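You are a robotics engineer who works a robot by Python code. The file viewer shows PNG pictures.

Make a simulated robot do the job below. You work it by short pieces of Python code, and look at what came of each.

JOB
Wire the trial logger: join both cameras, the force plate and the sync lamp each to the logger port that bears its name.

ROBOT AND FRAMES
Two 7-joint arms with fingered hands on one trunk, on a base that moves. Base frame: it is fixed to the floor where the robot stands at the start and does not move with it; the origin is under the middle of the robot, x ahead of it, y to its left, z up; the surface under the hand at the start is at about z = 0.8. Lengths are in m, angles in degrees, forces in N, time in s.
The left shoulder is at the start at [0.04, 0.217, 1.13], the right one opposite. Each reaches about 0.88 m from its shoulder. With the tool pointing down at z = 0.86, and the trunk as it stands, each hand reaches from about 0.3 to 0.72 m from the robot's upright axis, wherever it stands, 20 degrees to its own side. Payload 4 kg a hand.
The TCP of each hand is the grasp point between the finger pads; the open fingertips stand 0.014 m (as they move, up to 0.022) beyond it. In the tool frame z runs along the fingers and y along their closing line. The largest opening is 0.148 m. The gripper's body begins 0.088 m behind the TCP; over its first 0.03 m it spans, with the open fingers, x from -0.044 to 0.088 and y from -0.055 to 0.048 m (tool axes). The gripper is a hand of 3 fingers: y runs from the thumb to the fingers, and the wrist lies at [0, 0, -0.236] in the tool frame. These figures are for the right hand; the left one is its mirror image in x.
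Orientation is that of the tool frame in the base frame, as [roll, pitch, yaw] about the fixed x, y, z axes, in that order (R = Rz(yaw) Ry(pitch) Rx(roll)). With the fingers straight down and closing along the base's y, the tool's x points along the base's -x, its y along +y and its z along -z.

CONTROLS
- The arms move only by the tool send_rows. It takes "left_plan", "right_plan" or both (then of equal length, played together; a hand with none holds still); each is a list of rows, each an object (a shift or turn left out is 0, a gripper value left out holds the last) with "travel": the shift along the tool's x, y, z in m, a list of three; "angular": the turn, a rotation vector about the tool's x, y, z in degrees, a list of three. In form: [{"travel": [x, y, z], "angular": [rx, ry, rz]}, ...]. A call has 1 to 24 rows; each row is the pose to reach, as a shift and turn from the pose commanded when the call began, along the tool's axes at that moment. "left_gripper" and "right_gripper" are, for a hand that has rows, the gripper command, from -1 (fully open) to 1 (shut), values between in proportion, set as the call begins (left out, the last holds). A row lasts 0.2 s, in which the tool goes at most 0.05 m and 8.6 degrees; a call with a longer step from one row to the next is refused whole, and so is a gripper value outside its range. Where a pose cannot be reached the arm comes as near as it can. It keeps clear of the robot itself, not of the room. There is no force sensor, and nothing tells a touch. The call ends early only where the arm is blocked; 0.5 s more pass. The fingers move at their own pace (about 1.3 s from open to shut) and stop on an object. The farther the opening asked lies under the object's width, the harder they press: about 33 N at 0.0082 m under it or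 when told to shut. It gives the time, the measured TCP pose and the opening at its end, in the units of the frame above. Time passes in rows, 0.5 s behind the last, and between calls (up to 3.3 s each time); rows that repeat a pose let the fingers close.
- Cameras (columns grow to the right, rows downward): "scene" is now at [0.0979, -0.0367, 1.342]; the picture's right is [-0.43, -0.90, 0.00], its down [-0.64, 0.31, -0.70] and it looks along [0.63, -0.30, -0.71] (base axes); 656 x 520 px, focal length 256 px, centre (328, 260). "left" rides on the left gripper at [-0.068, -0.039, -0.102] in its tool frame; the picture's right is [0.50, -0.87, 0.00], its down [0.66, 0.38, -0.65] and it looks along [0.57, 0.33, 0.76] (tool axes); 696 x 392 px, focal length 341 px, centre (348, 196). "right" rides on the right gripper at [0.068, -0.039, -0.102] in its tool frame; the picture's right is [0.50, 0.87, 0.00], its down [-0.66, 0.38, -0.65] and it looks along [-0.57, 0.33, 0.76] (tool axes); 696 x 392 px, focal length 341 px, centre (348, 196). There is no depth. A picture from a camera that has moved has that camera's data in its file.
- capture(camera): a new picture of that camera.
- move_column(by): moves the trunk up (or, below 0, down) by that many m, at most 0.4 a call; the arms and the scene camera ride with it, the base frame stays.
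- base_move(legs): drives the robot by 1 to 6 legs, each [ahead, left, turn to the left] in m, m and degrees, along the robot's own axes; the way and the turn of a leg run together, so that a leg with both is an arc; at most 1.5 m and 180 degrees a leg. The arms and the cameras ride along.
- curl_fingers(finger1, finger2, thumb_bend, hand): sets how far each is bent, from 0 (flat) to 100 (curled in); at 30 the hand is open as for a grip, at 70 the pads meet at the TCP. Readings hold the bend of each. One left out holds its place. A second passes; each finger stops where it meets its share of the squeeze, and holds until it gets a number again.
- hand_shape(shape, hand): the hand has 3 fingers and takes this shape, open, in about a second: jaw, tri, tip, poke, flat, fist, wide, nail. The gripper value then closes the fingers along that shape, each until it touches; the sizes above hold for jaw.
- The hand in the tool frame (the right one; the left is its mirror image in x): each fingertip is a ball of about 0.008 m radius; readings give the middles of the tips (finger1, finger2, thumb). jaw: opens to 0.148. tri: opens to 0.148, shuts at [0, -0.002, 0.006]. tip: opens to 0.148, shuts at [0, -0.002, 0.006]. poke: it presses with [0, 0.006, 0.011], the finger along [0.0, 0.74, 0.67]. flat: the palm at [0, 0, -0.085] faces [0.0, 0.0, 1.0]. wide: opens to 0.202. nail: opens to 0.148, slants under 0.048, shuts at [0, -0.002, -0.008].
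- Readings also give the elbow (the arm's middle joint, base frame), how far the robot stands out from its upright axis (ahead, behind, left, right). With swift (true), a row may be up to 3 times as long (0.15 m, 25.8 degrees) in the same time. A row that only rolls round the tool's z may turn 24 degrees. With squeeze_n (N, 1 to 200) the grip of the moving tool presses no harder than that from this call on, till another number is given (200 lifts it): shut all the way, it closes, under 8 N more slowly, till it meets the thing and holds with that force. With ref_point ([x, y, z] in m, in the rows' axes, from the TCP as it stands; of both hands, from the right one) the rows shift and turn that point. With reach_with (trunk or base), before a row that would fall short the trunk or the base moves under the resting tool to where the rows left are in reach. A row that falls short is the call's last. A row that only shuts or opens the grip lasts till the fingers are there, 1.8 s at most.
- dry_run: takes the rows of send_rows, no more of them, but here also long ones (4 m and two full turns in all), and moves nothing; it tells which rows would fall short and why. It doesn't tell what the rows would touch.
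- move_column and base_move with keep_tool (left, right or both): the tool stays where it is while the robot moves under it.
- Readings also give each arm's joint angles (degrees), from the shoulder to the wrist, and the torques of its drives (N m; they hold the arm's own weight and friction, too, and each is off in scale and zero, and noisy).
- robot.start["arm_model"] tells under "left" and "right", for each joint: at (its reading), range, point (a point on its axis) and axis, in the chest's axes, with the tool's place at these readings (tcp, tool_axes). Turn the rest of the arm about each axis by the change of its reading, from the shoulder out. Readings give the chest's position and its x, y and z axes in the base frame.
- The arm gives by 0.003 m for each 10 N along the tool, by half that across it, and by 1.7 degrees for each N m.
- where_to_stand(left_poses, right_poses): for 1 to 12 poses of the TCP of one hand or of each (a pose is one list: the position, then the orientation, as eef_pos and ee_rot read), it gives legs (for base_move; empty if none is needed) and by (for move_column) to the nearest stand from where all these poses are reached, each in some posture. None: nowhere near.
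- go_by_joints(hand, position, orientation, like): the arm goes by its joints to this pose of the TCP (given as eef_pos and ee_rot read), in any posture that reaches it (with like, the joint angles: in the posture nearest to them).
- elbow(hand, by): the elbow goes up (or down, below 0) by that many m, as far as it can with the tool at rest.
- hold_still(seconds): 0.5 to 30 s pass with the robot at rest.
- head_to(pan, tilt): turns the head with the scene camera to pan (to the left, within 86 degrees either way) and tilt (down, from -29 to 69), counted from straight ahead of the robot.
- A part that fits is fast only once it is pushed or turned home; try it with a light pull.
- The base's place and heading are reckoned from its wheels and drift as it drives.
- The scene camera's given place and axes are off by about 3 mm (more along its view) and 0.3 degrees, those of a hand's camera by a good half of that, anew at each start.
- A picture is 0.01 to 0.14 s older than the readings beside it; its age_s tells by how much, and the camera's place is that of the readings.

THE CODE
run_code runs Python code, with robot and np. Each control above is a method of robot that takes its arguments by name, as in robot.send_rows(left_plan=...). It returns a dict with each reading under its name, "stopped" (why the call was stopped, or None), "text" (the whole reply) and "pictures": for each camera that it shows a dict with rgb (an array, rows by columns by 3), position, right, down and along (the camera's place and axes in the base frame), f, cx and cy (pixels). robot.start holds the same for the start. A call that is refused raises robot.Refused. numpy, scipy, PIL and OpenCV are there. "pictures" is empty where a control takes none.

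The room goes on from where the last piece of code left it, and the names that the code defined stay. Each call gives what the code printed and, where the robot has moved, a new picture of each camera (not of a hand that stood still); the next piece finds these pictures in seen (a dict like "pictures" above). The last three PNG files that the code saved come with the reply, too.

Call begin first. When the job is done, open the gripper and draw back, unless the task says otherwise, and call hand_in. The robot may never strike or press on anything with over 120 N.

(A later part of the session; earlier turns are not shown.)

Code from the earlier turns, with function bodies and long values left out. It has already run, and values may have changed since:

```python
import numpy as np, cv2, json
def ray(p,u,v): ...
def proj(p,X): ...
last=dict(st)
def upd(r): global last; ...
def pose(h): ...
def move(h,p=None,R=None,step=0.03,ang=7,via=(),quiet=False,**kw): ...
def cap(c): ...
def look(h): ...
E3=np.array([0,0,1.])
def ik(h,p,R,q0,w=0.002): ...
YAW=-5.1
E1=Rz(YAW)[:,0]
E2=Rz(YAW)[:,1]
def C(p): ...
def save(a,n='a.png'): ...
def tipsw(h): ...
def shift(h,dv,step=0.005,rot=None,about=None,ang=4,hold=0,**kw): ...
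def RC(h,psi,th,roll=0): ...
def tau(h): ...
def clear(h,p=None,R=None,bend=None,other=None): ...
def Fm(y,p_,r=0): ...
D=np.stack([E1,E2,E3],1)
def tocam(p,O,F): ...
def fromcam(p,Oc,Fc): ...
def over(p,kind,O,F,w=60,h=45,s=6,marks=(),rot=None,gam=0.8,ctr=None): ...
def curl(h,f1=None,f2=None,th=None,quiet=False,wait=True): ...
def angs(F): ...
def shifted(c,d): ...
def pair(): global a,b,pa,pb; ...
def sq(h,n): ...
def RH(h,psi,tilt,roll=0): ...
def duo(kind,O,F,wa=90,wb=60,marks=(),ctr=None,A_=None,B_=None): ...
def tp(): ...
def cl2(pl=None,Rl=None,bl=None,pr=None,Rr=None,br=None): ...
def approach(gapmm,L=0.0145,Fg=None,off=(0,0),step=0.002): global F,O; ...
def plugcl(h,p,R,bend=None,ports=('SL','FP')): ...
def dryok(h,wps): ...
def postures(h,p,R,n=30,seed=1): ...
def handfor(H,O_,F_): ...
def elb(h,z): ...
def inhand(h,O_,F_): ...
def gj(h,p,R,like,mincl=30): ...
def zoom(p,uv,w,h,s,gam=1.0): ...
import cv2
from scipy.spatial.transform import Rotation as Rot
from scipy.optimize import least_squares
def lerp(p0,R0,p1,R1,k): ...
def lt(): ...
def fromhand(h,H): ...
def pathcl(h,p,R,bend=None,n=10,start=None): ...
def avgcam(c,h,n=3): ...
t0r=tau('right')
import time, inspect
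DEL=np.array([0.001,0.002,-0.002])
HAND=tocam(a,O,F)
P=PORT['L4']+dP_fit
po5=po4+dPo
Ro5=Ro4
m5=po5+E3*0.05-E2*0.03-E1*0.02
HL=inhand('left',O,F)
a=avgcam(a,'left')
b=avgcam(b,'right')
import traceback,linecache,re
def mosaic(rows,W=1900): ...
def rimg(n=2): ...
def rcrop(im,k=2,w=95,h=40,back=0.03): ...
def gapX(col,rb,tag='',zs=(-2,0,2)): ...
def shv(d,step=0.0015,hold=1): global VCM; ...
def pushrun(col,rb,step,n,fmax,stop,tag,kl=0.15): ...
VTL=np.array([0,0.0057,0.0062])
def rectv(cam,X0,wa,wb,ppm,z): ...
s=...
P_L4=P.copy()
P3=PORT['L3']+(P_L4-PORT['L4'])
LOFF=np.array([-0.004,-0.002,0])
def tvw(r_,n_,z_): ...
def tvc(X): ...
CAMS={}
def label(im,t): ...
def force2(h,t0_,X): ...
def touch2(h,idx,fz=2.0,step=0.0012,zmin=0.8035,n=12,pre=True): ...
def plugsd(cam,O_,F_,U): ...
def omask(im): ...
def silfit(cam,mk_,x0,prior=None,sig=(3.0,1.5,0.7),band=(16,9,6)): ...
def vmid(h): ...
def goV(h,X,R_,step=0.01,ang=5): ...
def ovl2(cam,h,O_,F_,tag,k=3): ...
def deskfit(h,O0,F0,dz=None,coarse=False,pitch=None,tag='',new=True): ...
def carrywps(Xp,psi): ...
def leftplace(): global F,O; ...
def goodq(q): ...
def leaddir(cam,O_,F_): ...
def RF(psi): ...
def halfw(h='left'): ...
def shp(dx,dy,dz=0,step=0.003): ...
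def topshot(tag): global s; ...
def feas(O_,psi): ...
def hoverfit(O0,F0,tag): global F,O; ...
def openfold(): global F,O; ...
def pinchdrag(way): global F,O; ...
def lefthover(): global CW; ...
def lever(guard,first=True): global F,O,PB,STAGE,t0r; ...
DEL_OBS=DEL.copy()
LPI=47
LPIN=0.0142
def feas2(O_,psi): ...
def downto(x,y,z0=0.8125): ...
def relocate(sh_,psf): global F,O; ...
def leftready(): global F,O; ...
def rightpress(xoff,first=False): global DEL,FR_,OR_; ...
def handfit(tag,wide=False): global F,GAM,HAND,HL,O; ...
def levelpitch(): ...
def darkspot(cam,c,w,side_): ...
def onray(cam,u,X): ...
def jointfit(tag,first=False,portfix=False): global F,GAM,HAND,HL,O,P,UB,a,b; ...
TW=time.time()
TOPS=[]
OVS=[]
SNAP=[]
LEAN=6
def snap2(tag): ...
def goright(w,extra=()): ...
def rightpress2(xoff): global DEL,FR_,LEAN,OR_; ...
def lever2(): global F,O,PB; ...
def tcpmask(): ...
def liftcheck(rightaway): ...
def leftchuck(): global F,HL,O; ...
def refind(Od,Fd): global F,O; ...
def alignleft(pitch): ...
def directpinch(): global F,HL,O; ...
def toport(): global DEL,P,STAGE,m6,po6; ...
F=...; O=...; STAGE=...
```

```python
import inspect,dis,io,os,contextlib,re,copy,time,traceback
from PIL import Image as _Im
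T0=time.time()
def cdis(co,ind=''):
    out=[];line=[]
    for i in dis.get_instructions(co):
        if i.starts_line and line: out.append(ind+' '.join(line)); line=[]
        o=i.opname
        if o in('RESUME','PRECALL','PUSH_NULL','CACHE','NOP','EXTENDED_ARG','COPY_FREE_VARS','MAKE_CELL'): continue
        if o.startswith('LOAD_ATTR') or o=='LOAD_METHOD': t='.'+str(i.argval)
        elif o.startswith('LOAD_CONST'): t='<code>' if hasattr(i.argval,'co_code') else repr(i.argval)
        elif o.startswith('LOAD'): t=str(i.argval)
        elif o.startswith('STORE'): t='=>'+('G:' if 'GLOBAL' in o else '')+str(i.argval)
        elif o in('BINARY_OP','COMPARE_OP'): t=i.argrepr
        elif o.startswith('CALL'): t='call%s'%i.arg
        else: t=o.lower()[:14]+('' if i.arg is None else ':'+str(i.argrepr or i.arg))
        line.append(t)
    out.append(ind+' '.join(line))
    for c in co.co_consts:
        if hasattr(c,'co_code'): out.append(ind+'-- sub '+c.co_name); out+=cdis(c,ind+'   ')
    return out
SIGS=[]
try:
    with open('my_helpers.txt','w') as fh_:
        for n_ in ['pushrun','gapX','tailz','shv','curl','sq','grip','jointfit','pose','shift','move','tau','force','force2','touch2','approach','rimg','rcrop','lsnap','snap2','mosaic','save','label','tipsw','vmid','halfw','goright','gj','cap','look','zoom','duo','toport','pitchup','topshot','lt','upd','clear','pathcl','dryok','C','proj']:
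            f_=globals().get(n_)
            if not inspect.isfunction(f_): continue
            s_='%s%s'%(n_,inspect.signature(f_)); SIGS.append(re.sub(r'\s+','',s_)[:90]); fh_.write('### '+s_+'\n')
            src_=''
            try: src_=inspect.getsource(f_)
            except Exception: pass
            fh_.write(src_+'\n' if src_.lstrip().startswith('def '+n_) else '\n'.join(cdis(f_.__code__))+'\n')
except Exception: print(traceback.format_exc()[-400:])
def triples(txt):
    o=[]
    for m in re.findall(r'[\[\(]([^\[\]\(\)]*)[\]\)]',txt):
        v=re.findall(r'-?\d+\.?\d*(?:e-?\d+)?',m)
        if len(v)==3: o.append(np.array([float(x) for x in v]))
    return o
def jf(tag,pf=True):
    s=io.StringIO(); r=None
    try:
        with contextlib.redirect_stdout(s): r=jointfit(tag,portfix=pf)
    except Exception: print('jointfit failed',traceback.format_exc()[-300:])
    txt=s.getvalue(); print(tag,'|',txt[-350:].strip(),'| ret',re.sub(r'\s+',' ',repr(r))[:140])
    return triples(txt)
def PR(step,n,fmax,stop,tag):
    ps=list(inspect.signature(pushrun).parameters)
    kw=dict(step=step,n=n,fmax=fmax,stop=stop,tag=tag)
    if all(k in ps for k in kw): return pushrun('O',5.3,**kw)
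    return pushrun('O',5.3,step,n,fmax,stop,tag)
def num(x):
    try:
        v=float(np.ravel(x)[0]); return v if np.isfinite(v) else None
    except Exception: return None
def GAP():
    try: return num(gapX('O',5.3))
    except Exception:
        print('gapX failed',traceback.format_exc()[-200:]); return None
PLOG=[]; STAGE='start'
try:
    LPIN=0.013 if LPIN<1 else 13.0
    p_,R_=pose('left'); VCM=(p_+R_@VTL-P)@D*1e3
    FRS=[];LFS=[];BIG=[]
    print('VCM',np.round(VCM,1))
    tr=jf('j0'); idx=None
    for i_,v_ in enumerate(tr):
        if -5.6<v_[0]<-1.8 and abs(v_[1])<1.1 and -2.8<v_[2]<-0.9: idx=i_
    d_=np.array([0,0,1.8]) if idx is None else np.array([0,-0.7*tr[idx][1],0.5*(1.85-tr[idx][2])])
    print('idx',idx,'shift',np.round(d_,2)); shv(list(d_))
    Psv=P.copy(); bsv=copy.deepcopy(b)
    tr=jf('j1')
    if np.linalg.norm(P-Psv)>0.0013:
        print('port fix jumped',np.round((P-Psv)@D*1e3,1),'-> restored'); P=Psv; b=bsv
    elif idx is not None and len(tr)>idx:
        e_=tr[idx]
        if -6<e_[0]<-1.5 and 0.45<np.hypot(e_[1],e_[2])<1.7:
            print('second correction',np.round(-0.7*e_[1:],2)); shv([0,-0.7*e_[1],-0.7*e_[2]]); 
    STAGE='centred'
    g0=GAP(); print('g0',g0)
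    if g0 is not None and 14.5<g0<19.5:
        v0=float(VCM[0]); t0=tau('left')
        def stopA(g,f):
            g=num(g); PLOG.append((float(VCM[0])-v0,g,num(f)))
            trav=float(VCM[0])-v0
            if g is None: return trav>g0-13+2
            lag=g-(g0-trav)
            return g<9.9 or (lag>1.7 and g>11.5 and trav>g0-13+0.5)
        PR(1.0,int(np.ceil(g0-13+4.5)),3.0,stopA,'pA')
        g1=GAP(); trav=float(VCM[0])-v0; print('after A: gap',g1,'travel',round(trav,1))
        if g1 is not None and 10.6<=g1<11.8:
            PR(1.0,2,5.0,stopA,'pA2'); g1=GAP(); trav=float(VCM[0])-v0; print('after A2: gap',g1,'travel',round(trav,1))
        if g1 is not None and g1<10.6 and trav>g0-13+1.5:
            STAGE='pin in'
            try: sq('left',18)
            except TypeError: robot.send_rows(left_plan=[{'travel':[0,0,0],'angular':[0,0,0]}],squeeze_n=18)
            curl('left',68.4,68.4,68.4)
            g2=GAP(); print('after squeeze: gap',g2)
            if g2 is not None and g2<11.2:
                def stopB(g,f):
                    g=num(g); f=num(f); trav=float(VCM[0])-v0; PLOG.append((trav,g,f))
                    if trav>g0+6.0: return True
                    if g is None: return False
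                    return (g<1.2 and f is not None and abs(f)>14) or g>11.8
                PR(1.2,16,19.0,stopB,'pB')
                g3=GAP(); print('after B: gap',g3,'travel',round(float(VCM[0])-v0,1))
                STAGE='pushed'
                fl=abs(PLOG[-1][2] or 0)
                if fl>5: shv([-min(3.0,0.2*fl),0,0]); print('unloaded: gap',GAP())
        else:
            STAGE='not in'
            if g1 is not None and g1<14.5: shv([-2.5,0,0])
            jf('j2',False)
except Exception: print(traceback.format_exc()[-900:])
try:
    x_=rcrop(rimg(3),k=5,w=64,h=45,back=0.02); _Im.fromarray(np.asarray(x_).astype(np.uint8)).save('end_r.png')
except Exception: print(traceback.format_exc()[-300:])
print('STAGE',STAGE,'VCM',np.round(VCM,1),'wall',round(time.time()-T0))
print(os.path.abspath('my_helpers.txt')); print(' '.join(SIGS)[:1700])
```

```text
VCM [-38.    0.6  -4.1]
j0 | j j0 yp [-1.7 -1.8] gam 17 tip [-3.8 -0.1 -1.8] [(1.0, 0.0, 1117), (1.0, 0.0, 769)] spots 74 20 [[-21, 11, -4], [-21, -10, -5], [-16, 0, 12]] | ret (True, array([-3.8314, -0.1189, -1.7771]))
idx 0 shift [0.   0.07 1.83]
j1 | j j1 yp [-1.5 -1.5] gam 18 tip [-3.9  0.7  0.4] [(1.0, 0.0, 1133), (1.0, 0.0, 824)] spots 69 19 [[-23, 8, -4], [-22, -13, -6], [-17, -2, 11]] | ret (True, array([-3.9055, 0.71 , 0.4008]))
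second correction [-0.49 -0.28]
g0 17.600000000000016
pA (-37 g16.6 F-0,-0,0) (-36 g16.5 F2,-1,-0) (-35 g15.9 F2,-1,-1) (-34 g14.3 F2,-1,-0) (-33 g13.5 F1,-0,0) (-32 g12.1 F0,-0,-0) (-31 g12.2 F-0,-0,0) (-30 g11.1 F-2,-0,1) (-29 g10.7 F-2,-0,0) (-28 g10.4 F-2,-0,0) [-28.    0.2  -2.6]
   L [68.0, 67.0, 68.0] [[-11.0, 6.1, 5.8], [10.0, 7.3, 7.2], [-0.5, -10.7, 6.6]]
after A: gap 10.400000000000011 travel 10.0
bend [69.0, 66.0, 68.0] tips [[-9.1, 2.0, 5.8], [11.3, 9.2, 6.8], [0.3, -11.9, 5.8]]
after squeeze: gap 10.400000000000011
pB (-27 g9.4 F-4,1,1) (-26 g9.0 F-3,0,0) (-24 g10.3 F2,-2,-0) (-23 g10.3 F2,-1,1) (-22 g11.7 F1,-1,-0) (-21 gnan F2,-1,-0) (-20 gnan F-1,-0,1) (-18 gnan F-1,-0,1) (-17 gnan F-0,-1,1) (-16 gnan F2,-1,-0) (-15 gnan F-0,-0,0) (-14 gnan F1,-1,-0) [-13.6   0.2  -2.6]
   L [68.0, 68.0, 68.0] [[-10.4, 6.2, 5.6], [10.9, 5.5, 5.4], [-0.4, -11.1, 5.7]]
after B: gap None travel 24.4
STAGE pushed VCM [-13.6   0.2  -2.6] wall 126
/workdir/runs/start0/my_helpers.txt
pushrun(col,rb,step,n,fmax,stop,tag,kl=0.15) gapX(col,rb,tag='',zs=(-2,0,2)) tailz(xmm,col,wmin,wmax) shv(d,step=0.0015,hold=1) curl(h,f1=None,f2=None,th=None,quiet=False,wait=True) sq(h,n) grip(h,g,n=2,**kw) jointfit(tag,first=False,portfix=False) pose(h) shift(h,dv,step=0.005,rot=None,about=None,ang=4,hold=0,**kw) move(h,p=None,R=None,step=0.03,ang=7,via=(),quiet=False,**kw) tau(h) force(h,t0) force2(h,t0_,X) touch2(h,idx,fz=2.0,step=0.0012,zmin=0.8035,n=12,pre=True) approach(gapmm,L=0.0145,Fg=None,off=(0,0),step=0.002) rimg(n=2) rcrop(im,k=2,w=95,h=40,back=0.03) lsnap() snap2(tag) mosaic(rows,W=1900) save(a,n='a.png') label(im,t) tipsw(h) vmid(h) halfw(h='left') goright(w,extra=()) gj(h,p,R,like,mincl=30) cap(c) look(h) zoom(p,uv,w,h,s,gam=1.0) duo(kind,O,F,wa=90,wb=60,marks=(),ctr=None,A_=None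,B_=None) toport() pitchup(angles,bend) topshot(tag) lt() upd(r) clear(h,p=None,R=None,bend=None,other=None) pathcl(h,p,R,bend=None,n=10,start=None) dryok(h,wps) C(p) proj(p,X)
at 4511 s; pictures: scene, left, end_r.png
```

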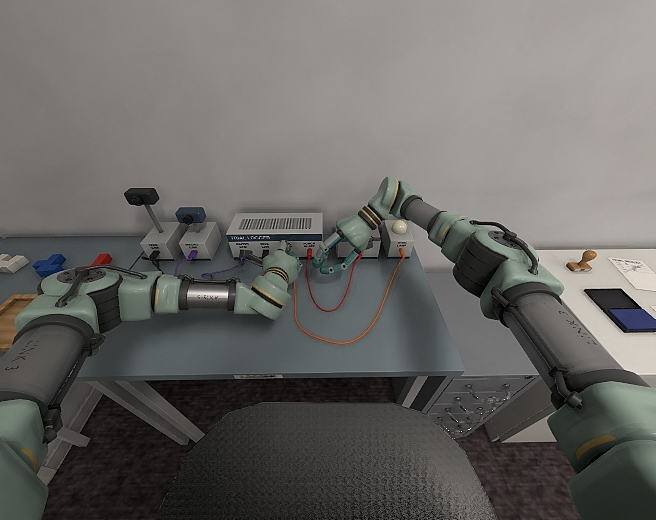

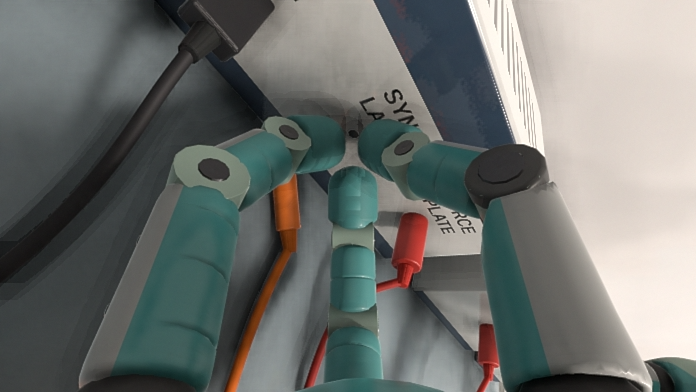

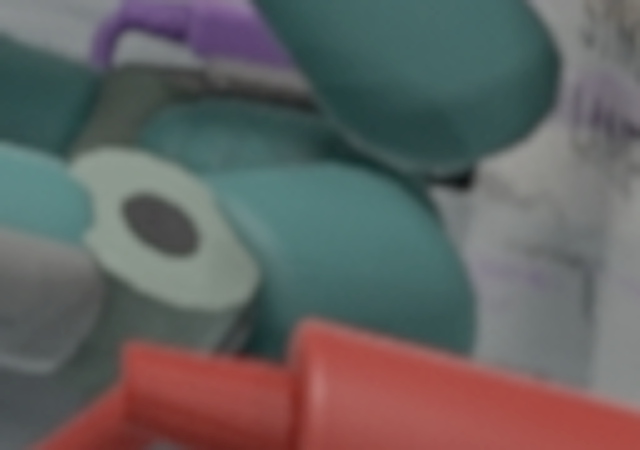

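View /workdir/runs/start0/my_helpers.txt

```text
     1	### pushrun(col, rb, step, n, fmax, stop, tag, kl=0.15)
     2	def pushrun(col,rb,step,n,fmax,stop,tag,kl=0.15):
     3	    lat_=np.zeros(2);out=[]
     4	    for i in range(n):
     5	        r=shv(np.r_[step,lat_]);F_=force('left',t0);g=gapX(col,rb,tag)
     6	        out.append('(%.0f g%.1f F%.0f,%.0f,%.0f)'%(VCM[0],g,*F_))
     7	        lat_=np.clip(kl*np.sign(F_[1:])*np.maximum(np.abs(F_[1:])-1.5,0),-0.5,0.5)
     8	        if r.get('stopped') or -F_[0]>fmax or np.linalg.norm(F_[1:])>10 or stop(g,-F_[0]): break
     9	    print(tag,' '.join(out),np.round(VCM,1));lt();lsnap();return g,-F_[0]
    10	
    11	### gapX(col, rb, tag='', zs=(-2, 0, 2))
    12	def gapX(col,rb,tag='',zs=(-2,0,2)):
    13	    im=rimg(1);gs=np.arange(1.5,-45,-0.1);vals=[]
    14	    for z_ in zs:
    15	        ab=cmx(sampb(im,P+np.outer(gs,E1)*1e-3-E2*rb*1e-3+E3*z_*1e-3),col)>0.5
    16	        k=next((k for k in range(len(ab)-22) if ab[k:k+22].all()),None)
    17	        if k is not None: vals.append(-gs[k])
    18	    g=float(np.median(vals)) if vals else float('nan')
    19	    fr=rcrop(im);cv2.putText(fr,'%s %.1f'%(tag,g),(4,16),0,0.55,(255,255,0),1);FRS.append(fr)
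    20	    return g
    21	
    22	### tailz(xmm, col, wmin, wmax)
    23	def tailz(xmm,col,wmin,wmax):
    24	    zs=np.arange(-24,20,0.2);ab=np.r_[0,cmx(sampb(rimg(),P+E1*xmm*1e-3+np.outer(zs,E3)*1e-3),col)>0.5,0].astype(int)
    25	    st,en=np.where(np.diff(ab)==1)[0],np.where(np.diff(ab)==-1)[0]
    26	    c=[((zs[i]+zs[j-1])/2,(j-i)*0.2) for i,j in zip(st,en) if wmin<(j-i)*0.2<wmax]
    27	    return min(c,key=lambda t:abs(t[0]))[0] if c else None
    28	
    29	### shv(d, step=0.0015, hold=1)
    30	def shv(d,step=0.0015,hold=1):
    31	    global VCM
    32	    d=np.array(d,float);r=shift('left',D@d*1e-3,step=step,hold=hold);VCM=VCM+d;return r
    33	
    34	### curl(h, f1=None, f2=None, th=None, quiet=False, wait=True)
    35	def curl(h,f1=None,f2=None,th=None,quiet=False,wait=True):
    36	    kw={k:v for k,v in dict(finger1=f1,finger2=f2,thumb_bend=th).items() if v is not None}
    37	    far=max(abs(v-last[h+'_bend'][i]) for i,v in enumerate((f1,f2,th)) if v is not None)
    38	    r=upd(robot.curl_fingers(hand=h,**kw))
    39	    if wait: r=upd(robot.hold_still(seconds=1.5 if far>14 else 0.7))
    40	    if not quiet: print('bend',r[h+'_bend'],'tips',np.round(np.array(r[h+'_fingertips'])*1e3,1).tolist())
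    41	    return r
    42	
    43	### sq(h, n)
    44	def sq(h,n): 
    45	    r=upd(robot.send_rows(**{h+'_plan':[{'travel':[0,0,0],'angular':[0,0,0]}]},squeeze_n=n));return r
    46	
    47	### grip(h, g, n=2, **kw)
    48	def grip(h,g,n=2,**kw):
    49	    r=upd(robot.send_rows(**{h+'_plan':[{'travel':[0,0,0],'angular':[0,0,0]}]*n,h+'_gripper':g},**kw));PIC.update(r['pictures'])
    50	    print('g',g,'width',r[h+'_grip_width'],'bend',r[h+'_bend'],'tips',np.round(np.array(r[h+'_fingertips'])*1e3,1).tolist());return r
    51	
    52	### jointfit(tag, first=False, portfix=False)
    53	def jointfit(tag,first=False,portfix=False):
    54	    global a,b,O,F,P,HL,HAND,UB,GAM
    55	    a=avgcam(C(look('left')),'left',2)
    56	    if first: b=shifted(C(look('right')),DEL)
    57	    b=avgcam(b,'right',2);O0,F0=fromcam(a,*HAND)
    58	    ua,sa=darkspot(a,proj(a,P),15 if first else 9,False);ub,sb=darkspot(b,proj(b,P),11 if first else 3,True)
    59	    if not portfix: UB=ub
    60	    P=onray(a,ua,P);b=shifted(b,P-onray(b,UB,P))
    61	    views=[(a,0.034),(b,0.020)];MK=[omask(c['rgb']) for c,_ in views];y0,p0=angs(F0)[:2]
    62	    mk_=lambda x:(O0+x[:3]*1e-3,Fm(y0+x[3],p0+x[4]));x=np.zeros(7)
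    63	    for s_,bd in((4.5,22),(1.8,10),(0.8,6)):
    64	        O_,F_=mk_(x);S=[]
    65	        for (cam,xc),(m,ok) in zip(views,MK):
    66	            c=proj(cam,O_-F_[:,0]*0.016).astype(int);jj,ii=np.meshgrid(np.arange(max(0,c[0]-80),min(696,c[0]+80)),np.arange(max(0,c[1]-80),min(392,c[1]+80)));jj=jj.ravel();ii=ii.ravel()
    67	            U=np.stack([jj+.5,ii+.5],1);A=proj(cam,O_-F_[:,0]*xc);k=(plugsd(cam,O_,F_,U)<bd)&ok[ii,jj]&((U-A)@(proj(cam,O_)-A)>0);S.append((cam,U[k],m[ii[k],jj[k]]))
    68	        def res(x):
    69	            O_,F_=mk_(x);return np.concatenate([1/(1+np.exp(np.clip((plugsd(cam,O_,F_,U)-x[5+i])/s_,-30,30)))-mv for i,(cam,U,mv) in enumerate(S)]+[3*x[5:],0.05*x[:3],0.05*x[3:5]])
    70	        x=least_squares(res,x,max_nfev=20).x
    71	    O,F=mk_(x);HL=inhand('left',O,F);HAND=tocam(a,O,F);qs=[];GAM=float(np.degrees(np.arcsin(-pose('left')[1][2,2]))+angs(F)[1])
    72	    for i,(cam,U,mv) in enumerate(S):
    73	        d=plugsd(cam,O,F,U)-x[5+i];ins=d<-1.5;out=(d>1.5)&(d<5);qs.append((round(float(mv[ins].mean()),2) if ins.any() else 0,round(float(mv[out].mean()),2) if out.any() else 1,int(ins.sum())))
    74	    tip=(O+F[:,0]*LPIN-P)@D*1e3;print('  j',tag,'yp',np.round(angs(F)[:2],1),'gam %.0f'%GAM,'tip',np.round(tip,1),qs,'spots %.0f %.0f'%(sa,sb),np.round((tipsw('left')-O)@F*1e3).astype(int).tolist())
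    75	    OVS.extend([label(over(c,'O',O,F,w=59,h=52,s=4,rot=False,marks=[P],ctr=P-E1*0.016),tag) for c in(a,b)])
    76	    return bool(all(q[0]>0.8 and q[1]<0.2 and q[2]>150 for q in qs) and sa>20 and sb>3),tip
    77	
    78	### pose(h)
    79	def pose(h): return np.array(last[h+'_eef_pos']),rpy2R(last[h+'_ee_rot'])
    80	
    81	### shift(h, dv, step=0.005, rot=None, about=None, ang=4, hold=0, **kw)
    82	def shift(h,dv,step=0.005,rot=None,about=None,ang=4,hold=0,**kw):
    83	    p0,Ra=pose(h);dv=np.array(dv,float)
    84	    if rot is None: poses=interp(p0,Ra,p0+dv,Ra,step,ang)
    85	    else:
    86	        rv=np.radians(rot);c=p0 if about is None else np.array(about)
    87	        n=max(1,int(np.ceil(max((np.linalg.norm(dv)+np.linalg.norm(np.cross(rv,p0-c)))/step,np.linalg.norm(rot)/ang))))
    88	        poses=[]
    89	        for k in range(1,n+1):
    90	            Q=Rot.from_rotvec(rv*k/n).as_matrix();poses.append((c+Q@(p0-c)+dv*k/n,Q@Ra))
    91	    return send(h,poses+[poses[-1]]*hold,**kw)
    92	
    93	### move(h, p=None, R=None, step=0.03, ang=7, via=(), quiet=False, **kw)
    94	def move(h,p=None,R=None,step=0.03,ang=7,via=(),quiet=False,**kw):
    95	    p0,Ra=pose(h)
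    96	    p=p0 if p is None else np.array(p,float);R=Ra if R is None else R
    97	    poses=[];a,b=p0,Ra
    98	    for pp,RR in list(via)+[(p,R)]:
    99	        pp=np.array(pp,float);poses+=interp(a,b,pp,RR,step,ang);a,b=pp,RR
   100	    r=send(h,poses,**kw)
   101	    q,Q=pose(h)
   102	    if not quiet: print(h,'at',q,'err mm',np.round((q-p)*1e3,1),'deg',np.round(Rot.from_matrix(Q@R.T).as_rotvec(degrees=True),1),'q',last[h+'_joint angles'])
   103	    return r
   104	
   105	### tau(h)
   106	def tau(h): return np.array(last[h+'_joint torques'])
   107	
   108	### force(h, t0)
   109	def force(h,t0):
   110	    # force of the world on the fingertips, desk axes (into devices, left, up)
   111	    J=jac(h,tipsw(h)[:2].mean(0));F=-np.linalg.lstsq(J/SIG[:,None],(tau(h)-t0)/SIG,rcond=None)[0]
   112	    return np.array([F@E1,F@E2,F[2]])
   113	
   114	### force2(h, t0_, X)
   115	def force2(h,t0_,X):
   116	    J=jac(h,X);F_=-np.linalg.lstsq(J/SIG[:,None],(tau(h)-t0_)/SIG,rcond=None)[0];return np.array([F_@E1,F_@E2,F_[2]])
   117	
   118	### touch2(h, idx, fz=2.0, step=0.0012, zmin=0.8035, n=12, pre=True)
   119	def touch2(h,idx,fz=2.0,step=0.0012,zmin=0.8035,n=12,pre=True):
   120	    if pre: shift(h,[0,0,-step])
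   121	    t0_=tau(h);out=[]
   122	    for i in range(n):
   123	        shift(h,[0,0,-step]);X=tipsw(h)[idx].mean(0);F_=force2(h,t0_,X);out.append('%.0f:%.1f'%((X[2]-0.8)*1e3,F_[2]))
   124	        if F_[2]>fz or X[2]<zmin: break
   125	    print(' touch',h,' '.join(out));return t0_,F_[2]
   126	
   127	### approach(gapmm, L=0.0145, Fg=None, off=(0, 0), step=0.002)
   128	def approach(gapmm,L=0.0145,Fg=None,off=(0,0),step=0.002):
   129	    global O,F
   130	    tip=O+F[:,0]*L;dv=P-E1*gapmm*1e-3+(E2*off[0]+E3*off[1])*1e-3-tip
   131	    rv=None if Fg is None else Rot.from_matrix(Fg@F.T).as_rotvec(degrees=True)
   132	    print('move',np.round(dv@D*1e3,1),None if rv is None else np.round(rv@D,1))
   133	    shift('left',dv,step=step,rot=rv,about=tip,ang=2)
   134	
   135	### rimg(n=2)
   136	def rimg(n=2): return np.mean([cap('right')['rgb'].astype(np.float32) for _ in range(n)],0)
   137	
   138	### rcrop(im, k=2, w=95, h=40, back=0.03)
   139	def rcrop(im,k=2,w=95,h=40,back=0.03):
   140	    r_=dict(b);r_['rgb']=np.clip(im,0,255).astype(np.uint8)
   141	    return np.ascontiguousarray(zoom(r_,proj(b,P-E1*back),w,h,k,gam=0.7)[::-1,::-1])
   142	
   143	### lsnap()
   144	def lsnap(): LFS.append(zoom(cap('left'),(352,140),118,100,2,gam=0.8))
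   145	
   146	### snap2(tag)
   147	def snap2(tag): SNAP.append(label(zoom(cap('left'),(356,144),52,58,3,gam=0.75),tag+' w%.1f'%halfw()))
   148	
   149	### mosaic(rows, W=1900)
   150	def mosaic(rows,W=1900):
   151	    out=[]
   152	    for r_ in rows:
   153	        if not len(r_): continue
   154	        H=max(i.shape[0] for i in r_)
   155	        im=np.hstack([np.pad(i,((0,H-i.shape[0]),(0,0),(0,0))) for i in r_])
   156	        if im.shape[1]>W: im=cv2.resize(im,(W,int(H*W/im.shape[1])),interpolation=cv2.INTER_AREA)
   157	        out.append(np.pad(im,((0,2),(0,W-im.shape[1]),(0,0))))
   158	    return np.vstack(out)
   159	
   160	### save(a, n='a.png')
   161	def save(a,n='a.png'): Image.fromarray(a).save(n)
   162	
   163	### label(im, t)
   164	def label(im,t):
   165	    im=np.ascontiguousarray(im).copy();cv2.putText(im,t,(4,16),0,0.55,(0,0,0),3,cv2.LINE_AA);cv2.putText(im,t,(4,16),0,0.55,(255,255,0),1,cv2.LINE_AA);return im
   166	
   167	### tipsw(h)
   168	def tipsw(h):
   169	    p,R=pose(h);return np.array(last[h+'_fingertips'])@R.T+p
   170	
   171	### vmid(h)
   172	def vmid(h): return tipsw(h)[:2].mean(0)
   173	
   174	### halfw(h='left')
   175	def halfw(h='left'): T=np.array(last[h+'_fingertips']);return float(np.linalg.norm(T[0]-T[1])*500)
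   176	
   177	### goright(w, extra=())
   178	def goright(w,extra=()):
   179	    st=None;cs=[]
   180	    for x in w: cs.append(min(pathcl('right',*x,start=st).values()));st=x
   181	    if min(cs)>3 and dryok('right',list(w)+list(extra)): move('right',*w[-1],via=w[:-1],step=0.025,ang=8,quiet=True);return
   182	    print('  right path',cs);hi=w[-2] if len(w)>1 else w[-1]
   183	    ps_=sorted([t for t in postures('right',hi[0],hi[1]) if t[2][2]>0.97],key=lambda t:-t[1]+0.1*np.abs(t[0]-np.array(last['right_joint angles'])).max())
   184	    assert any(gj('right',hi[0],hi[1],t[0],mincl=12) for t in ps_[:3]);assert min(pathcl('right',*w[-1]).values())>0 and dryok('right',[w[-1]]+list(extra))
   185	    move('right',*w[-1],step=0.015,quiet=True)
   186	
   187	### gj(h, p, R, like, mincl=30)
   188	def gj(h,p,R,like,mincl=30):
   189	    q1,c=jsim(h,p,R,like)
   190	    if min(c.values())<mincl: print('NOT CLEAR');return False
   191	    r=upd(robot.go_by_joints(hand=h,position=[float(v) for v in p],orientation=[float(v) for v in rpy(R)],like=[float(v) for v in q1]));print(h,pose(h)[0],last[h+'_joint angles'],last[h+'_elbow'],r.get('stopped'));return True
   192	
   193	### cap(c)
   194	def cap(c):
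   195	    p=robot.capture(camera=c)['pictures'][c];PIC[c]=p;return p
   196	
   197	### look(h)
   198	def look(h):
   199	    upd(robot.hold_still(seconds=0.5));p=cap(h);p=dict(p);p['eef']=pose(h);p['q']=list(last[h+'_joint angles']);p['hand']=h;return p
   200	
   201	### zoom(p, uv, w, h, s, gam=1.0)
   202	def zoom(p,uv,w,h,s,gam=1.0):
   203	    u,v=int(round(uv[0])),int(round(uv[1]));im=cv2.copyMakeBorder(p['rgb'],300,300,300,300,cv2.BORDER_CONSTANT,value=(128,128,128))
   204	    im=cv2.resize(im[v-h+300:v+h+300,u-w+300:u+w+300],(2*w*s,2*h*s),interpolation=cv2.INTER_CUBIC)
   205	    return np.clip(255*(im/255.)**gam,0,255).astype(np.uint8)
   206	
   207	### duo(kind, O, F, wa=90, wb=60, marks=(), ctr=None, A_=None, B_=None)
   208	def duo(kind,O,F,wa=90,wb=60,marks=(),ctr=None,A_=None,B_=None):
   209	    A_=a if A_ is None else A_;B_=b if B_ is None else B_
   210	    sa=max(1,int(480/wa));sb=max(1,int(480/wb));ctr=O-F[:,0]*0.004 if ctr is None else ctr
   211	    A=over(A_,kind,O,F,w=wa,h=int(360/sa),s=sa,marks=marks,ctr=ctr,rot=False);B=over(B_,kind,O,F,w=wb,h=int(360/sb),s=sb,marks=marks,ctr=ctr,rot=False)
   212	    DU.update(A=A_,B=B_,ctr=ctr.copy(),wa=wa,wb=wb,sa=sa,sb=sb,off=A.shape[1])
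   213	    n=min(len(A),len(B));save(np.hstack([A[:n],B[:n]]))
   214	
   215	### toport()
   216	def toport():
   217	    global P,DEL,po6,m6,STAGE
   218	    P=P3.copy();po6=po5+(P3-P_L4);m6=m5+(P3-P_L4);DEL=DEL_OBS.copy()
   219	    curl('right',60,60,67,quiet=True);curl('right',68,68,None,quiet=True);p_,R_=pose('right')
   220	    goright([(p_+E3*0.06-E2*0.03,R_),(m6+E3*0.05-E1*0.015,Ro5),(m6,Ro5)],[(po6,Ro5)])
   221	    O1=O.copy();ps=angs(F)[0]
   222	    for k in range(4):
   223	        pg=levelpitch();p1=min(-4,GAM-22)
   224	        X,ypr=[(np.r_[O1[:2],0.856],(ps,p1)),(np.r_[(O1[:2]+(P-E1*0.06)[:2])/2,0.864],(ps/2,p1)),(P-E1*0.040+E3*0.024,(0,pg-3)),(P-E1*0.030-E3*LPIN*np.sin(np.radians(pg)),(0,pg))][k]
   225	        p_,R_=handfor(HL,X,Fm(*ypr));c=pathcl('left',p_,R_);assert min(c.values())>1,c
   226	        if not dryok('left',[(p_,R_)]):
   227	            if k==0: continue
   228	            elb('left',1.16);assert dryok('left',[(p_,R_)])
   229	        move('left',p_,R_,step=0.004,ang=2.5,quiet=True);assert handfit('carry%d'%k) or handfit('carry%d again'%k,True)
   230	    STAGE='at port';print('left q',last['left_joint angles'],'cl',float(cl2(pr=po6,Rr=Ro5)[0]),clear('right',po6,Ro5))
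   231	    assert cl2(pr=po6,Rr=Ro5)[0]>2 and dryok('right',[(po6,Ro5)]);move('right',po6,Ro5,step=0.01,quiet=True)
   232	    ok,tip=jointfit('far',True);STAGE='observed';assert ok and np.abs(tip[1:]).max()<12
   233	    approach(7.5,L=LPIN,Fg=Fm(0,levelpitch()));ok,tip=jointfit('7mm');assert ok and np.abs(tip[1:]).max()<4
   234	    approach(3.5,L=LPIN,Fg=Fm(0,levelpitch()));ok,tip=jointfit('3mm',portfix=True)
   235	
   236	### pitchup(angles, bend)
   237	def pitchup(angles,bend):
   238	    p_,R_=pose('left');c=p_+R_@VTL
   239	    for an in angles:
   240	        Q=Rot.from_rotvec(-np.radians(an)*E2).as_matrix();pf,Rf=c+Q@(p_-c),Q@R_
   241	        if cl2(pf,Rf,bend)[0]>6 and clear('left',pf,Rf,bend)['desk']>8 and dryok('left',[(pf,Rf)]):
   242	            shift('left',[0,0,0],step=0.004,rot=-an*E2,about=c,ang=2.5,hold=1);print('pitched by',an);return an
   243	    return 0
   244	
   245	### topshot(tag)
   246	def topshot(tag):
   247	    global s
   248	    s=cap('scene');TOPS.append(label(rectv(s,tvw(-60,40,0),175,315,1.0,0.803)[0],tag))
   249	
   250	### lt()
   251	def lt(): print('   L',last['left_bend'],np.round(np.array(last['left_fingertips'])*1e3,1).tolist())
   252	
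   253	### upd(r)
   254	def upd(r):
   255	    global last
   256	    for k,v in r.items():
   257	        if k!='pictures': last[k]=v
   258	    if r.get('stopped'): print('STOPPED:',r['stopped'])
   259	    return r
   260	
   261	### clear(h, p=None, R=None, bend=None, other=None)
   262	def clear(h,p=None,R=None,bend=None,other=None):
   263	    S=spheres(h,p,R,bend);D=np.stack([E1,E2,E3],1);out={}
   264	    out['desk']=(S[:,2]-S[:,3]).min()-0.802
   265	    ds=[]
   266	    for n,o,lo,hi in boxes():
   267	        X=(S[:,:3]-o)@D;dd=np.linalg.norm(np.maximum(np.maximum(lo-X,X-hi),0),axis=1)-S[:,3];ds.append((dd.min(),n))
   268	    out[min(ds)[1]]=min(ds)[0]
   269	    T_=spheres('left' if h=='right' else 'right') if other is None else other
   270	    out['other']=(np.linalg.norm(S[:,None,:3]-T_[None,:,:3],axis=2)-S[:,None,3]-T_[None,:,3]).min()
   271	    return {k:int(round(v*1e3)) for k,v in out.items()}
   272	
   273	### pathcl(h, p, R, bend=None, n=10, start=None)
   274	def pathcl(h,p,R,bend=None,n=10,start=None):
   275	    p0,Ra=pose(h) if start is None else start;c={}
   276	    for k in range(n+1):
   277	        for kk,v in clear(h,*lerp(p0,Ra,p,R,k/n),bend).items(): c[kk]=min(c.get(kk,999),v)
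   278	    return c
   279	
   280	### dryok(h, wps)
   281	def dryok(h,wps):
   282	    p0,Ra=pose(h)
   283	    r=robot.dry_run(**{h+'_plan':[rel(p0,Ra,np.array(p,float),R) for p,R in wps]});ok='every row is in reach' in r['text']
   284	    if not ok: print(r['text'])
   285	    return ok
   286	
   287	### C(p)
   288	def C(p): return corr(p,HE[p['hand']])
   289	
   290	### proj(p, X)
   291	def proj(p,X):
   292	    X=np.array(X)-np.array(p['position'])
   293	    z=X@np.array(p['along'])
   294	    return np.stack([p['cx']+p['f']*(X@np.array(p['right']))/z,p['cy']+p['f']*(X@np.array(p['down']))/z],-1)
   295	
   296	
```

View /workdir/runs/start0

```text
2.9G	/workdir/runs/start0
796K	/workdir/runs/start0/a.png
424K	/workdir/runs/start0/b.png
604K	/workdir/runs/start0/c.png
180K	/workdir/runs/start0/end_r.png
724K	/workdir/runs/start0/h0.png
648K	/workdir/runs/start0/h1.png
280K	/workdir/runs/start0/l.png
820K	/workdir/runs/start0/l0.png
684K	/workdir/runs/start0/l1.png
712K	/workdir/runs/start0/l2.png
16K	/workdir/runs/start0/my_helpers.txt
4.0K	/workdir/runs/start0/now.json
2.5M	/workdir/runs/start0/o.png
2.1G	/workdir/runs/start0/pics
4.0K	/workdir/runs/start0/pics/000_left.json
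364K	/workdir/runs/start0/pics/000_left.png
4.0K	/workdir/runs/start0/pics/000_right.json
320K	/workdir/runs/start0/pics/000_right.png
4.0K	/workdir/runs/start0/pics/000_scene.json
456K	/workdir/runs/start0/pics/000_scene.png
4.0K	/workdir/runs/start0/pics/001_left.json
360K	/workdir/runs/start0/pics/001_left.png
4.0K	/workdir/runs/start0/pics/001_right.json
324K	/workdir/runs/start0/pics/001_right.png
4.0K	/workdir/runs/start0/pics/001_scene.json
456K	/workdir/runs/start0/pics/001_scene.png
4.0K	/workdir/runs/start0/pics/018_left.json
384K	/workdir/runs/start0/pics/018_left.png
4.0K	/workdir/runs/start0/pics/018_right.json
320K	/workdir/runs/start0/pics/018_right.png
4.0K	/workdir/runs/start0/pics/018_scene.json
424K	/workdir/runs/start0/pics/018_scene.png
4.0K	/workdir/runs/start0/pics/021_scene.json
460K	/workdir/runs/start0/pics/021_scene.png
4.0K	/workdir/runs/start0/pics/023_scene.json
400K	/workdir/runs/start0/pics/023_scene.png
4.0K	/workdir/runs/start0/pics/025_scene.json
412K	/workdir/runs/start0/pics/025_scene.png
4.0K	/workdir/runs/start0/pics/027_left.json
352K	/workdir/runs/start0/pics/027_left.png
4.0K	/workdir/runs/start0/pics/027_right.json
324K	/workdir/runs/start0/pics/027_right.png
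4.0K	/workdir/runs/start0/pics/027_scene.json
452K	/workdir/runs/start0/pics/027_scene.png
4.0K	/workdir/runs/start0/pics/030_left.json
364K	/workdir/runs/start0/pics/030_left.png
4.0K	/workdir/runs/start0/pics/030_right.json
324K	/workdir/runs/start0/pics/030_right.png
4.0K	/workdir/runs/start0/pics/030_scene.json
436K	/workdir/runs/start0/pics/030_scene.png
4.0K	/workdir/runs/start0/pics/033_left.json
368K	/workdir/runs/start0/pics/033_left.png
4.0K	/workdir/runs/start0/pics/033_right.json
320K	/workdir/runs/start0/pics/033_right.png
4.0K	/workdir/runs/start0/pics/033_scene.json
436K	/workdir/runs/start0/pics/033_scene.png
4.0K	/workdir/runs/start0/pics/035_left.json
316K	/workdir/runs/start0/pics/035_left.png
4.0K	/workdir/runs/start0/pics/036_left.json
324K	/workdir/runs/start0/pics/036_left.png
4.0K	/workdir/runs/start0/pics/036_right.json
332K	/workdir/runs/start0/pics/036_right.png
4.0K	/workdir/runs/start0/pics/036_scene.json
420K	/workdir/runs/start0/pics/036_scene.png
4.0K	/workdir/runs/start0/pics/038_left.json
320K	/workdir/runs/start0/pics/038_left.png
4.0K	/workdir/runs/start0/pics/040_left.json
320K	/workdir/runs/start0/pics/040_left.png
4.0K	/workdir/runs/start0/pics/042_left.json
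324K	/workdir/runs/start0/pics/042_left.png
4.0K	/workdir/runs/start0/pics/043_left.json
328K	/workdir/runs/start0/pics/043_left.png
4.0K	/workdir/runs/start0/pics/043_right.json
324K	/workdir/runs/start0/pics/043_right.png
4.0K	/workdir/runs/start0/pics/043_scene.json
432K	/workdir/runs/start0/pics/043_scene.png
4.0K	/workdir/runs/start0/pics/050_left.json
356K	/workdir/runs/start0/pics/050_left.png
4.0K	/workdir/runs/start0/pics/051_scene.json
412K	/workdir/runs/start0/pics/051_scene.png
4.0K	/workdir/runs/start0/pics/054_left.json
360K	/workdir/runs/start0/pics/054_left.png
4.0K	/workdir/runs/start0/pics/055_scene.json
412K	/workdir/runs/start0/pics/055_scene.png
4.0K	/workdir/runs/start0/pics/059_left.json
360K	/workdir/runs/start0/pics/059_left.png
4.0K	/workdir/runs/start0/pics/060_scene.json
412K	/workdir/runs/start0/pics/060_scene.png
4.0K	/workdir/runs/start0/pics/063_left.json
364K	/workdir/runs/start0/pics/063_left.png
4.0K	/workdir/runs/start0/pics/064_scene.json
412K	/workdir/runs/start0/pics/064_scene.png
4.0K	/workdir/runs/start0/pics/075_left.json
376K	/workdir/runs/start0/pics/075_left.png
4.0K	/workdir/runs/start0/pics/075_right.json
324K	/workdir/runs/start0/pics/075_right.png
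4.0K	/workdir/runs/start0/pics/075_scene.json
412K	/workdir/runs/start0/pics/075_scene.png
4.0K	/workdir/runs/start0/pics/077_left.json
368K	/workdir/runs/start0/pics/077_left.png
4.0K	/workdir/runs/start0/pics/078_right.json
320K	/workdir/runs/start0/pics/078_right.png
4.0K	/workdir/runs/start0/pics/082_left.json
364K	/workdir/runs/start0/pics/082_left.png
4.0K	/workdir/runs/start0/pics/082_right.json
324K	/workdir/runs/start0/pics/082_right.png
4.0K	/workdir/runs/start0/pics/082_scene.json
412K	/workdir/runs/start0/pics/082_scene.png
4.0K	/workdir/runs/start0/pics/088_left.json
332K	/workdir/runs/start0/pics/088_left.png
4.0K	/workdir/runs/start0/pics/089_left.json
332K	/workdir/runs/start0/pics/089_left.png
4.0K	/workdir/runs/start0/pics/089_right.json
328K	/workdir/runs/start0/pics/089_right.png
4.0K	/workdir/runs/start0/pics/089_scene.json
424K	/workdir/runs/start0/pics/089_scene.png
4.0K	/workdir/runs/start0/pics/091_left.json
332K	/workdir/runs/start0/pics/091_left.png
4.0K	/workdir/runs/start0/pics/093_left.json
328K	/workdir/runs/start0/pics/093_left.png
4.0K	/workdir/runs/start0/pics/095_left.json
332K	/workdir/runs/start0/pics/095_left.png
4.0K	/workdir/runs/start0/pics/096_left.json
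340K	/workdir/runs/start0/pics/096_left.png
4.0K	/workdir/runs/start0/pics/096_right.json
324K	/workdir/runs/start0/pics/096_right.png
4.0K	/workdir/runs/start0/pics/096_scene.json
420K	/workdir/runs/start0/pics/096_scene.png
4.0K	/workdir/runs/start0/pics/098_left.json
336K	/workdir/runs/start0/pics/098_left.png
4.0K	/workdir/runs/start0/pics/1000_left.json
344K	/workdir/runs/start0/pics/1000_left.png
4.0K	/workdir/runs/start0/pics/1000_right.json
316K	/workdir/runs/start0/pics/1000_right.png
4.0K	/workdir/runs/start0/pics/1000_scene.json
424K	/workdir/runs/start0/pics/1000_scene.png
4.0K	/workdir/runs/start0/pics/1004_left.json
348K	/workdir/runs/start0/pics/1004_left.png
4.0K	/workdir/runs/start0/pics/1006_right.json
320K	/workdir/runs/start0/pics/1006_right.png
4.0K	/workdir/runs/start0/pics/1009_left.json
352K	/workdir/runs/start0/pics/1009_left.png
4.0K	/workdir/runs/start0/pics/100_left.json
336K	/workdir/runs/start0/pics/100_left.png
4.0K	/workdir/runs/start0/pics/1011_right.json
312K	/workdir/runs/start0/pics/1011_right.png
4.0K	/workdir/runs/start0/pics/1012_left.json
340K	/workdir/runs/start0/pics/1012_left.png
4.0K	/workdir/runs/start0/pics/1012_right.json
320K	/workdir/runs/start0/pics/1012_right.png
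4.0K	/workdir/runs/start0/pics/1012_scene.json
424K	/workdir/runs/start0/pics/1012_scene.png
4.0K	/workdir/runs/start0/pics/1027_right.json
316K	/workdir/runs/start0/pics/1027_right.png
4.0K	/workdir/runs/start0/pics/102_left.json
320K	/workdir/runs/start0/pics/102_left.png
4.0K	/workdir/runs/start0/pics/1030_right.json
320K	/workdir/runs/start0/pics/1030_right.png
4.0K	/workdir/runs/start0/pics/1033_right.json
320K	/workdir/runs/start0/pics/1033_right.png
4.0K	/workdir/runs/start0/pics/1036_right.json
312K	/workdir/runs/start0/pics/1036_right.png
4.0K	/workdir/runs/start0/pics/1039_right.json
320K	/workdir/runs/start0/pics/1039_right.png
4.0K	/workdir/runs/start0/pics/1042_right.json
316K	/workdir/runs/start0/pics/1042_right.png
4.0K	/workdir/runs/start0/pics/1043_left.json
356K	/workdir/runs/start0/pics/1043_left.png
4.0K	/workdir/runs/start0/pics/1043_right.json
316K	/workdir/runs/start0/pics/1043_right.png
4.0K	/workdir/runs/start0/pics/1043_scene.json
424K	/workdir/runs/start0/pics/1043_scene.png
4.0K	/workdir/runs/start0/pics/1047_right.json
316K	/workdir/runs/start0/pics/1047_right.png
4.0K	/workdir/runs/start0/pics/1049_right.json
316K	/workdir/runs/start0/pics/1049_right.png
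4.0K	/workdir/runs/start0/pics/104_left.json
< truncated lines 179-12279 >
4.0K	/workdir/runs/start0/pics/9389_left.json
324K	/workdir/runs/start0/pics/9389_left.png
4.0K	/workdir/runs/start0/pics/9390_right.json
316K	/workdir/runs/start0/pics/9390_right.png
4.0K	/workdir/runs/start0/pics/9391_right.json
316K	/workdir/runs/start0/pics/9391_right.png
4.0K	/workdir/runs/start0/pics/9392_scene.json
432K	/workdir/runs/start0/pics/9392_scene.png
4.0K	/workdir/runs/start0/pics/9393_left.json
332K	/workdir/runs/start0/pics/9393_left.png
4.0K	/workdir/runs/start0/pics/9393_right.json
316K	/workdir/runs/start0/pics/9393_right.png
4.0K	/workdir/runs/start0/pics/9393_scene.json
432K	/workdir/runs/start0/pics/9393_scene.png
4.0K	/workdir/runs/start0/pics/9395_left.json
332K	/workdir/runs/start0/pics/9395_left.png
4.0K	/workdir/runs/start0/pics/9396_left.json
336K	/workdir/runs/start0/pics/9396_left.png
4.0K	/workdir/runs/start0/pics/9397_left.json
332K	/workdir/runs/start0/pics/9397_left.png
4.0K	/workdir/runs/start0/pics/9398_right.json
320K	/workdir/runs/start0/pics/9398_right.png
4.0K	/workdir/runs/start0/pics/9399_right.json
324K	/workdir/runs/start0/pics/9399_right.png
4.0K	/workdir/runs/start0/pics/9402_left.json
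328K	/workdir/runs/start0/pics/9402_left.png
4.0K	/workdir/runs/start0/pics/9403_left.json
332K	/workdir/runs/start0/pics/9403_left.png
4.0K	/workdir/runs/start0/pics/9404_left.json
332K	/workdir/runs/start0/pics/9404_left.png
4.0K	/workdir/runs/start0/pics/9405_right.json
316K	/workdir/runs/start0/pics/9405_right.png
4.0K	/workdir/runs/start0/pics/9406_right.json
316K	/workdir/runs/start0/pics/9406_right.png
4.0K	/workdir/runs/start0/pics/9408_right.json
324K	/workdir/runs/start0/pics/9408_right.png
4.0K	/workdir/runs/start0/pics/940_scene.json
468K	/workdir/runs/start0/pics/940_scene.png
4.0K	/workdir/runs/start0/pics/9410_right.json
316K	/workdir/runs/start0/pics/9410_right.png
4.0K	/workdir/runs/start0/pics/9412_right.json
316K	/workdir/runs/start0/pics/9412_right.png
4.0K	/workdir/runs/start0/pics/9414_right.json
324K	/workdir/runs/start0/pics/9414_right.png
4.0K	/workdir/runs/start0/pics/9416_right.json
316K	/workdir/runs/start0/pics/9416_right.png
4.0K	/workdir/runs/start0/pics/9418_right.json
312K	/workdir/runs/start0/pics/9418_right.png
4.0K	/workdir/runs/start0/pics/941_scene.json
468K	/workdir/runs/start0/pics/941_scene.png
4.0K	/workdir/runs/start0/pics/9420_right.json
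316K	/workdir/runs/start0/pics/9420_right.png
4.0K	/workdir/runs/start0/pics/9422_right.json
316K	/workdir/runs/start0/pics/9422_right.png
4.0K	/workdir/runs/start0/pics/9424_right.json
320K	/workdir/runs/start0/pics/9424_right.png
4.0K	/workdir/runs/start0/pics/9426_right.json
320K	/workdir/runs/start0/pics/9426_right.png
4.0K	/workdir/runs/start0/pics/9428_right.json
312K	/workdir/runs/start0/pics/9428_right.png
4.0K	/workdir/runs/start0/pics/9429_left.json
324K	/workdir/runs/start0/pics/9429_left.png
4.0K	/workdir/runs/start0/pics/9430_right.json
324K	/workdir/runs/start0/pics/9430_right.png
4.0K	/workdir/runs/start0/pics/9434_right.json
312K	/workdir/runs/start0/pics/9434_right.png
4.0K	/workdir/runs/start0/pics/9436_right.json
316K	/workdir/runs/start0/pics/9436_right.png
4.0K	/workdir/runs/start0/pics/9438_right.json
316K	/workdir/runs/start0/pics/9438_right.png
4.0K	/workdir/runs/start0/pics/943_left.json
380K	/workdir/runs/start0/pics/943_left.png
4.0K	/workdir/runs/start0/pics/943_right.json
324K	/workdir/runs/start0/pics/943_right.png
4.0K	/workdir/runs/start0/pics/943_scene.json
428K	/workdir/runs/start0/pics/943_scene.png
4.0K	/workdir/runs/start0/pics/9440_right.json
320K	/workdir/runs/start0/pics/9440_right.png
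4.0K	/workdir/runs/start0/pics/9442_right.json
316K	/workdir/runs/start0/pics/9442_right.png
4.0K	/workdir/runs/start0/pics/9444_right.json
316K	/workdir/runs/start0/pics/9444_right.png
4.0K	/workdir/runs/start0/pics/9446_right.json
316K	/workdir/runs/start0/pics/9446_right.png
4.0K	/workdir/runs/start0/pics/9448_right.json
320K	/workdir/runs/start0/pics/9448_right.png
4.0K	/workdir/runs/start0/pics/9450_right.json
324K	/workdir/runs/start0/pics/9450_right.png
4.0K	/workdir/runs/start0/pics/9452_right.json
324K	/workdir/runs/start0/pics/9452_right.png
4.0K	/workdir/runs/start0/pics/9454_right.json
324K	/workdir/runs/start0/pics/9454_right.png
4.0K	/workdir/runs/start0/pics/9456_right.json
324K	/workdir/runs/start0/pics/9456_right.png
4.0K	/workdir/runs/start0/pics/9458_right.json
324K	/workdir/runs/start0/pics/9458_right.png
4.0K	/workdir/runs/start0/pics/9459_left.json
332K	/workdir/runs/start0/pics/9459_left.png
4.0K	/workdir/runs/start0/pics/9460_right.json
320K	/workdir/runs/start0/pics/9460_right.png
4.0K	/workdir/runs/start0/pics/9461_right.json
320K	/workdir/runs/start0/pics/9461_right.png
4.0K	/workdir/runs/start0/pics/9462_right.json
316K	/workdir/runs/start0/pics/9462_right.png
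4.0K	/workdir/runs/start0/pics/9463_right.json
320K	/workdir/runs/start0/pics/9463_right.png
4.0K	/workdir/runs/start0/pics/9464_left.json
328K	/workdir/runs/start0/pics/9464_left.png
4.0K	/workdir/runs/start0/pics/9464_right.json
320K	/workdir/runs/start0/pics/9464_right.png
4.0K	/workdir/runs/start0/pics/9464_scene.json
432K	/workdir/runs/start0/pics/9464_scene.png
4.0K	/workdir/runs/start0/pics/946_left.json
392K	/workdir/runs/start0/pics/946_left.png
4.0K	/workdir/runs/start0/pics/946_right.json
328K	/workdir/runs/start0/pics/946_right.png
4.0K	/workdir/runs/start0/pics/946_scene.json
432K	/workdir/runs/start0/pics/946_scene.png
4.0K	/workdir/runs/start0/pics/956_left.json
348K	/workdir/runs/start0/pics/956_left.png
4.0K	/workdir/runs/start0/pics/958_right.json
308K	/workdir/runs/start0/pics/958_right.png
4.0K	/workdir/runs/start0/pics/959_left.json
348K	/workdir/runs/start0/pics/959_left.png
4.0K	/workdir/runs/start0/pics/959_right.json
308K	/workdir/runs/start0/pics/959_right.png
4.0K	/workdir/runs/start0/pics/959_scene.json
428K	/workdir/runs/start0/pics/959_scene.png
4.0K	/workdir/runs/start0/pics/962_left.json
348K	/workdir/runs/start0/pics/962_left.png
4.0K	/workdir/runs/start0/pics/964_right.json
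316K	/workdir/runs/start0/pics/964_right.png
4.0K	/workdir/runs/start0/pics/965_left.json
344K	/workdir/runs/start0/pics/965_left.png
4.0K	/workdir/runs/start0/pics/965_right.json
312K	/workdir/runs/start0/pics/965_right.png
4.0K	/workdir/runs/start0/pics/965_scene.json
424K	/workdir/runs/start0/pics/965_scene.png
4.0K	/workdir/runs/start0/pics/970_left.json
340K	/workdir/runs/start0/pics/970_left.png
4.0K	/workdir/runs/start0/pics/972_right.json
316K	/workdir/runs/start0/pics/972_right.png
4.0K	/workdir/runs/start0/pics/973_left.json
348K	/workdir/runs/start0/pics/973_left.png
4.0K	/workdir/runs/start0/pics/973_right.json
316K	/workdir/runs/start0/pics/973_right.png
4.0K	/workdir/runs/start0/pics/973_scene.json
424K	/workdir/runs/start0/pics/973_scene.png
4.0K	/workdir/runs/start0/pics/982_left.json
348K	/workdir/runs/start0/pics/982_left.png
4.0K	/workdir/runs/start0/pics/984_right.json
316K	/workdir/runs/start0/pics/984_right.png
4.0K	/workdir/runs/start0/pics/985_left.json
348K	/workdir/runs/start0/pics/985_left.png
4.0K	/workdir/runs/start0/pics/985_right.json
320K	/workdir/runs/start0/pics/985_right.png
4.0K	/workdir/runs/start0/pics/985_scene.json
424K	/workdir/runs/start0/pics/985_scene.png
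4.0K	/workdir/runs/start0/pics/991_right.json
320K	/workdir/runs/start0/pics/991_right.png
4.0K	/workdir/runs/start0/pics/994_right.json
328K	/workdir/runs/start0/pics/994_right.png
4.0K	/workdir/runs/start0/pics/995_left.json
344K	/workdir/runs/start0/pics/995_left.png
4.0K	/workdir/runs/start0/pics/995_right.json
312K	/workdir/runs/start0/pics/995_right.png
4.0K	/workdir/runs/start0/pics/995_scene.json
424K	/workdir/runs/start0/pics/995_scene.png
4.0K	/workdir/runs/start0/pics/997_left.json
344K	/workdir/runs/start0/pics/997_left.png
4.0K	/workdir/runs/start0/pics/999_right.json
312K	/workdir/runs/start0/pics/999_right.png
0	/workdir/runs/start0/printed.txt
1.1M	/workdir/runs/start0/r.png
268K	/workdir/runs/start0/r0.png
892K	/workdir/runs/start0/s.png
1.2M	/workdir/runs/start0/t.png
368K	/workdir/runs/start0/z.png
```

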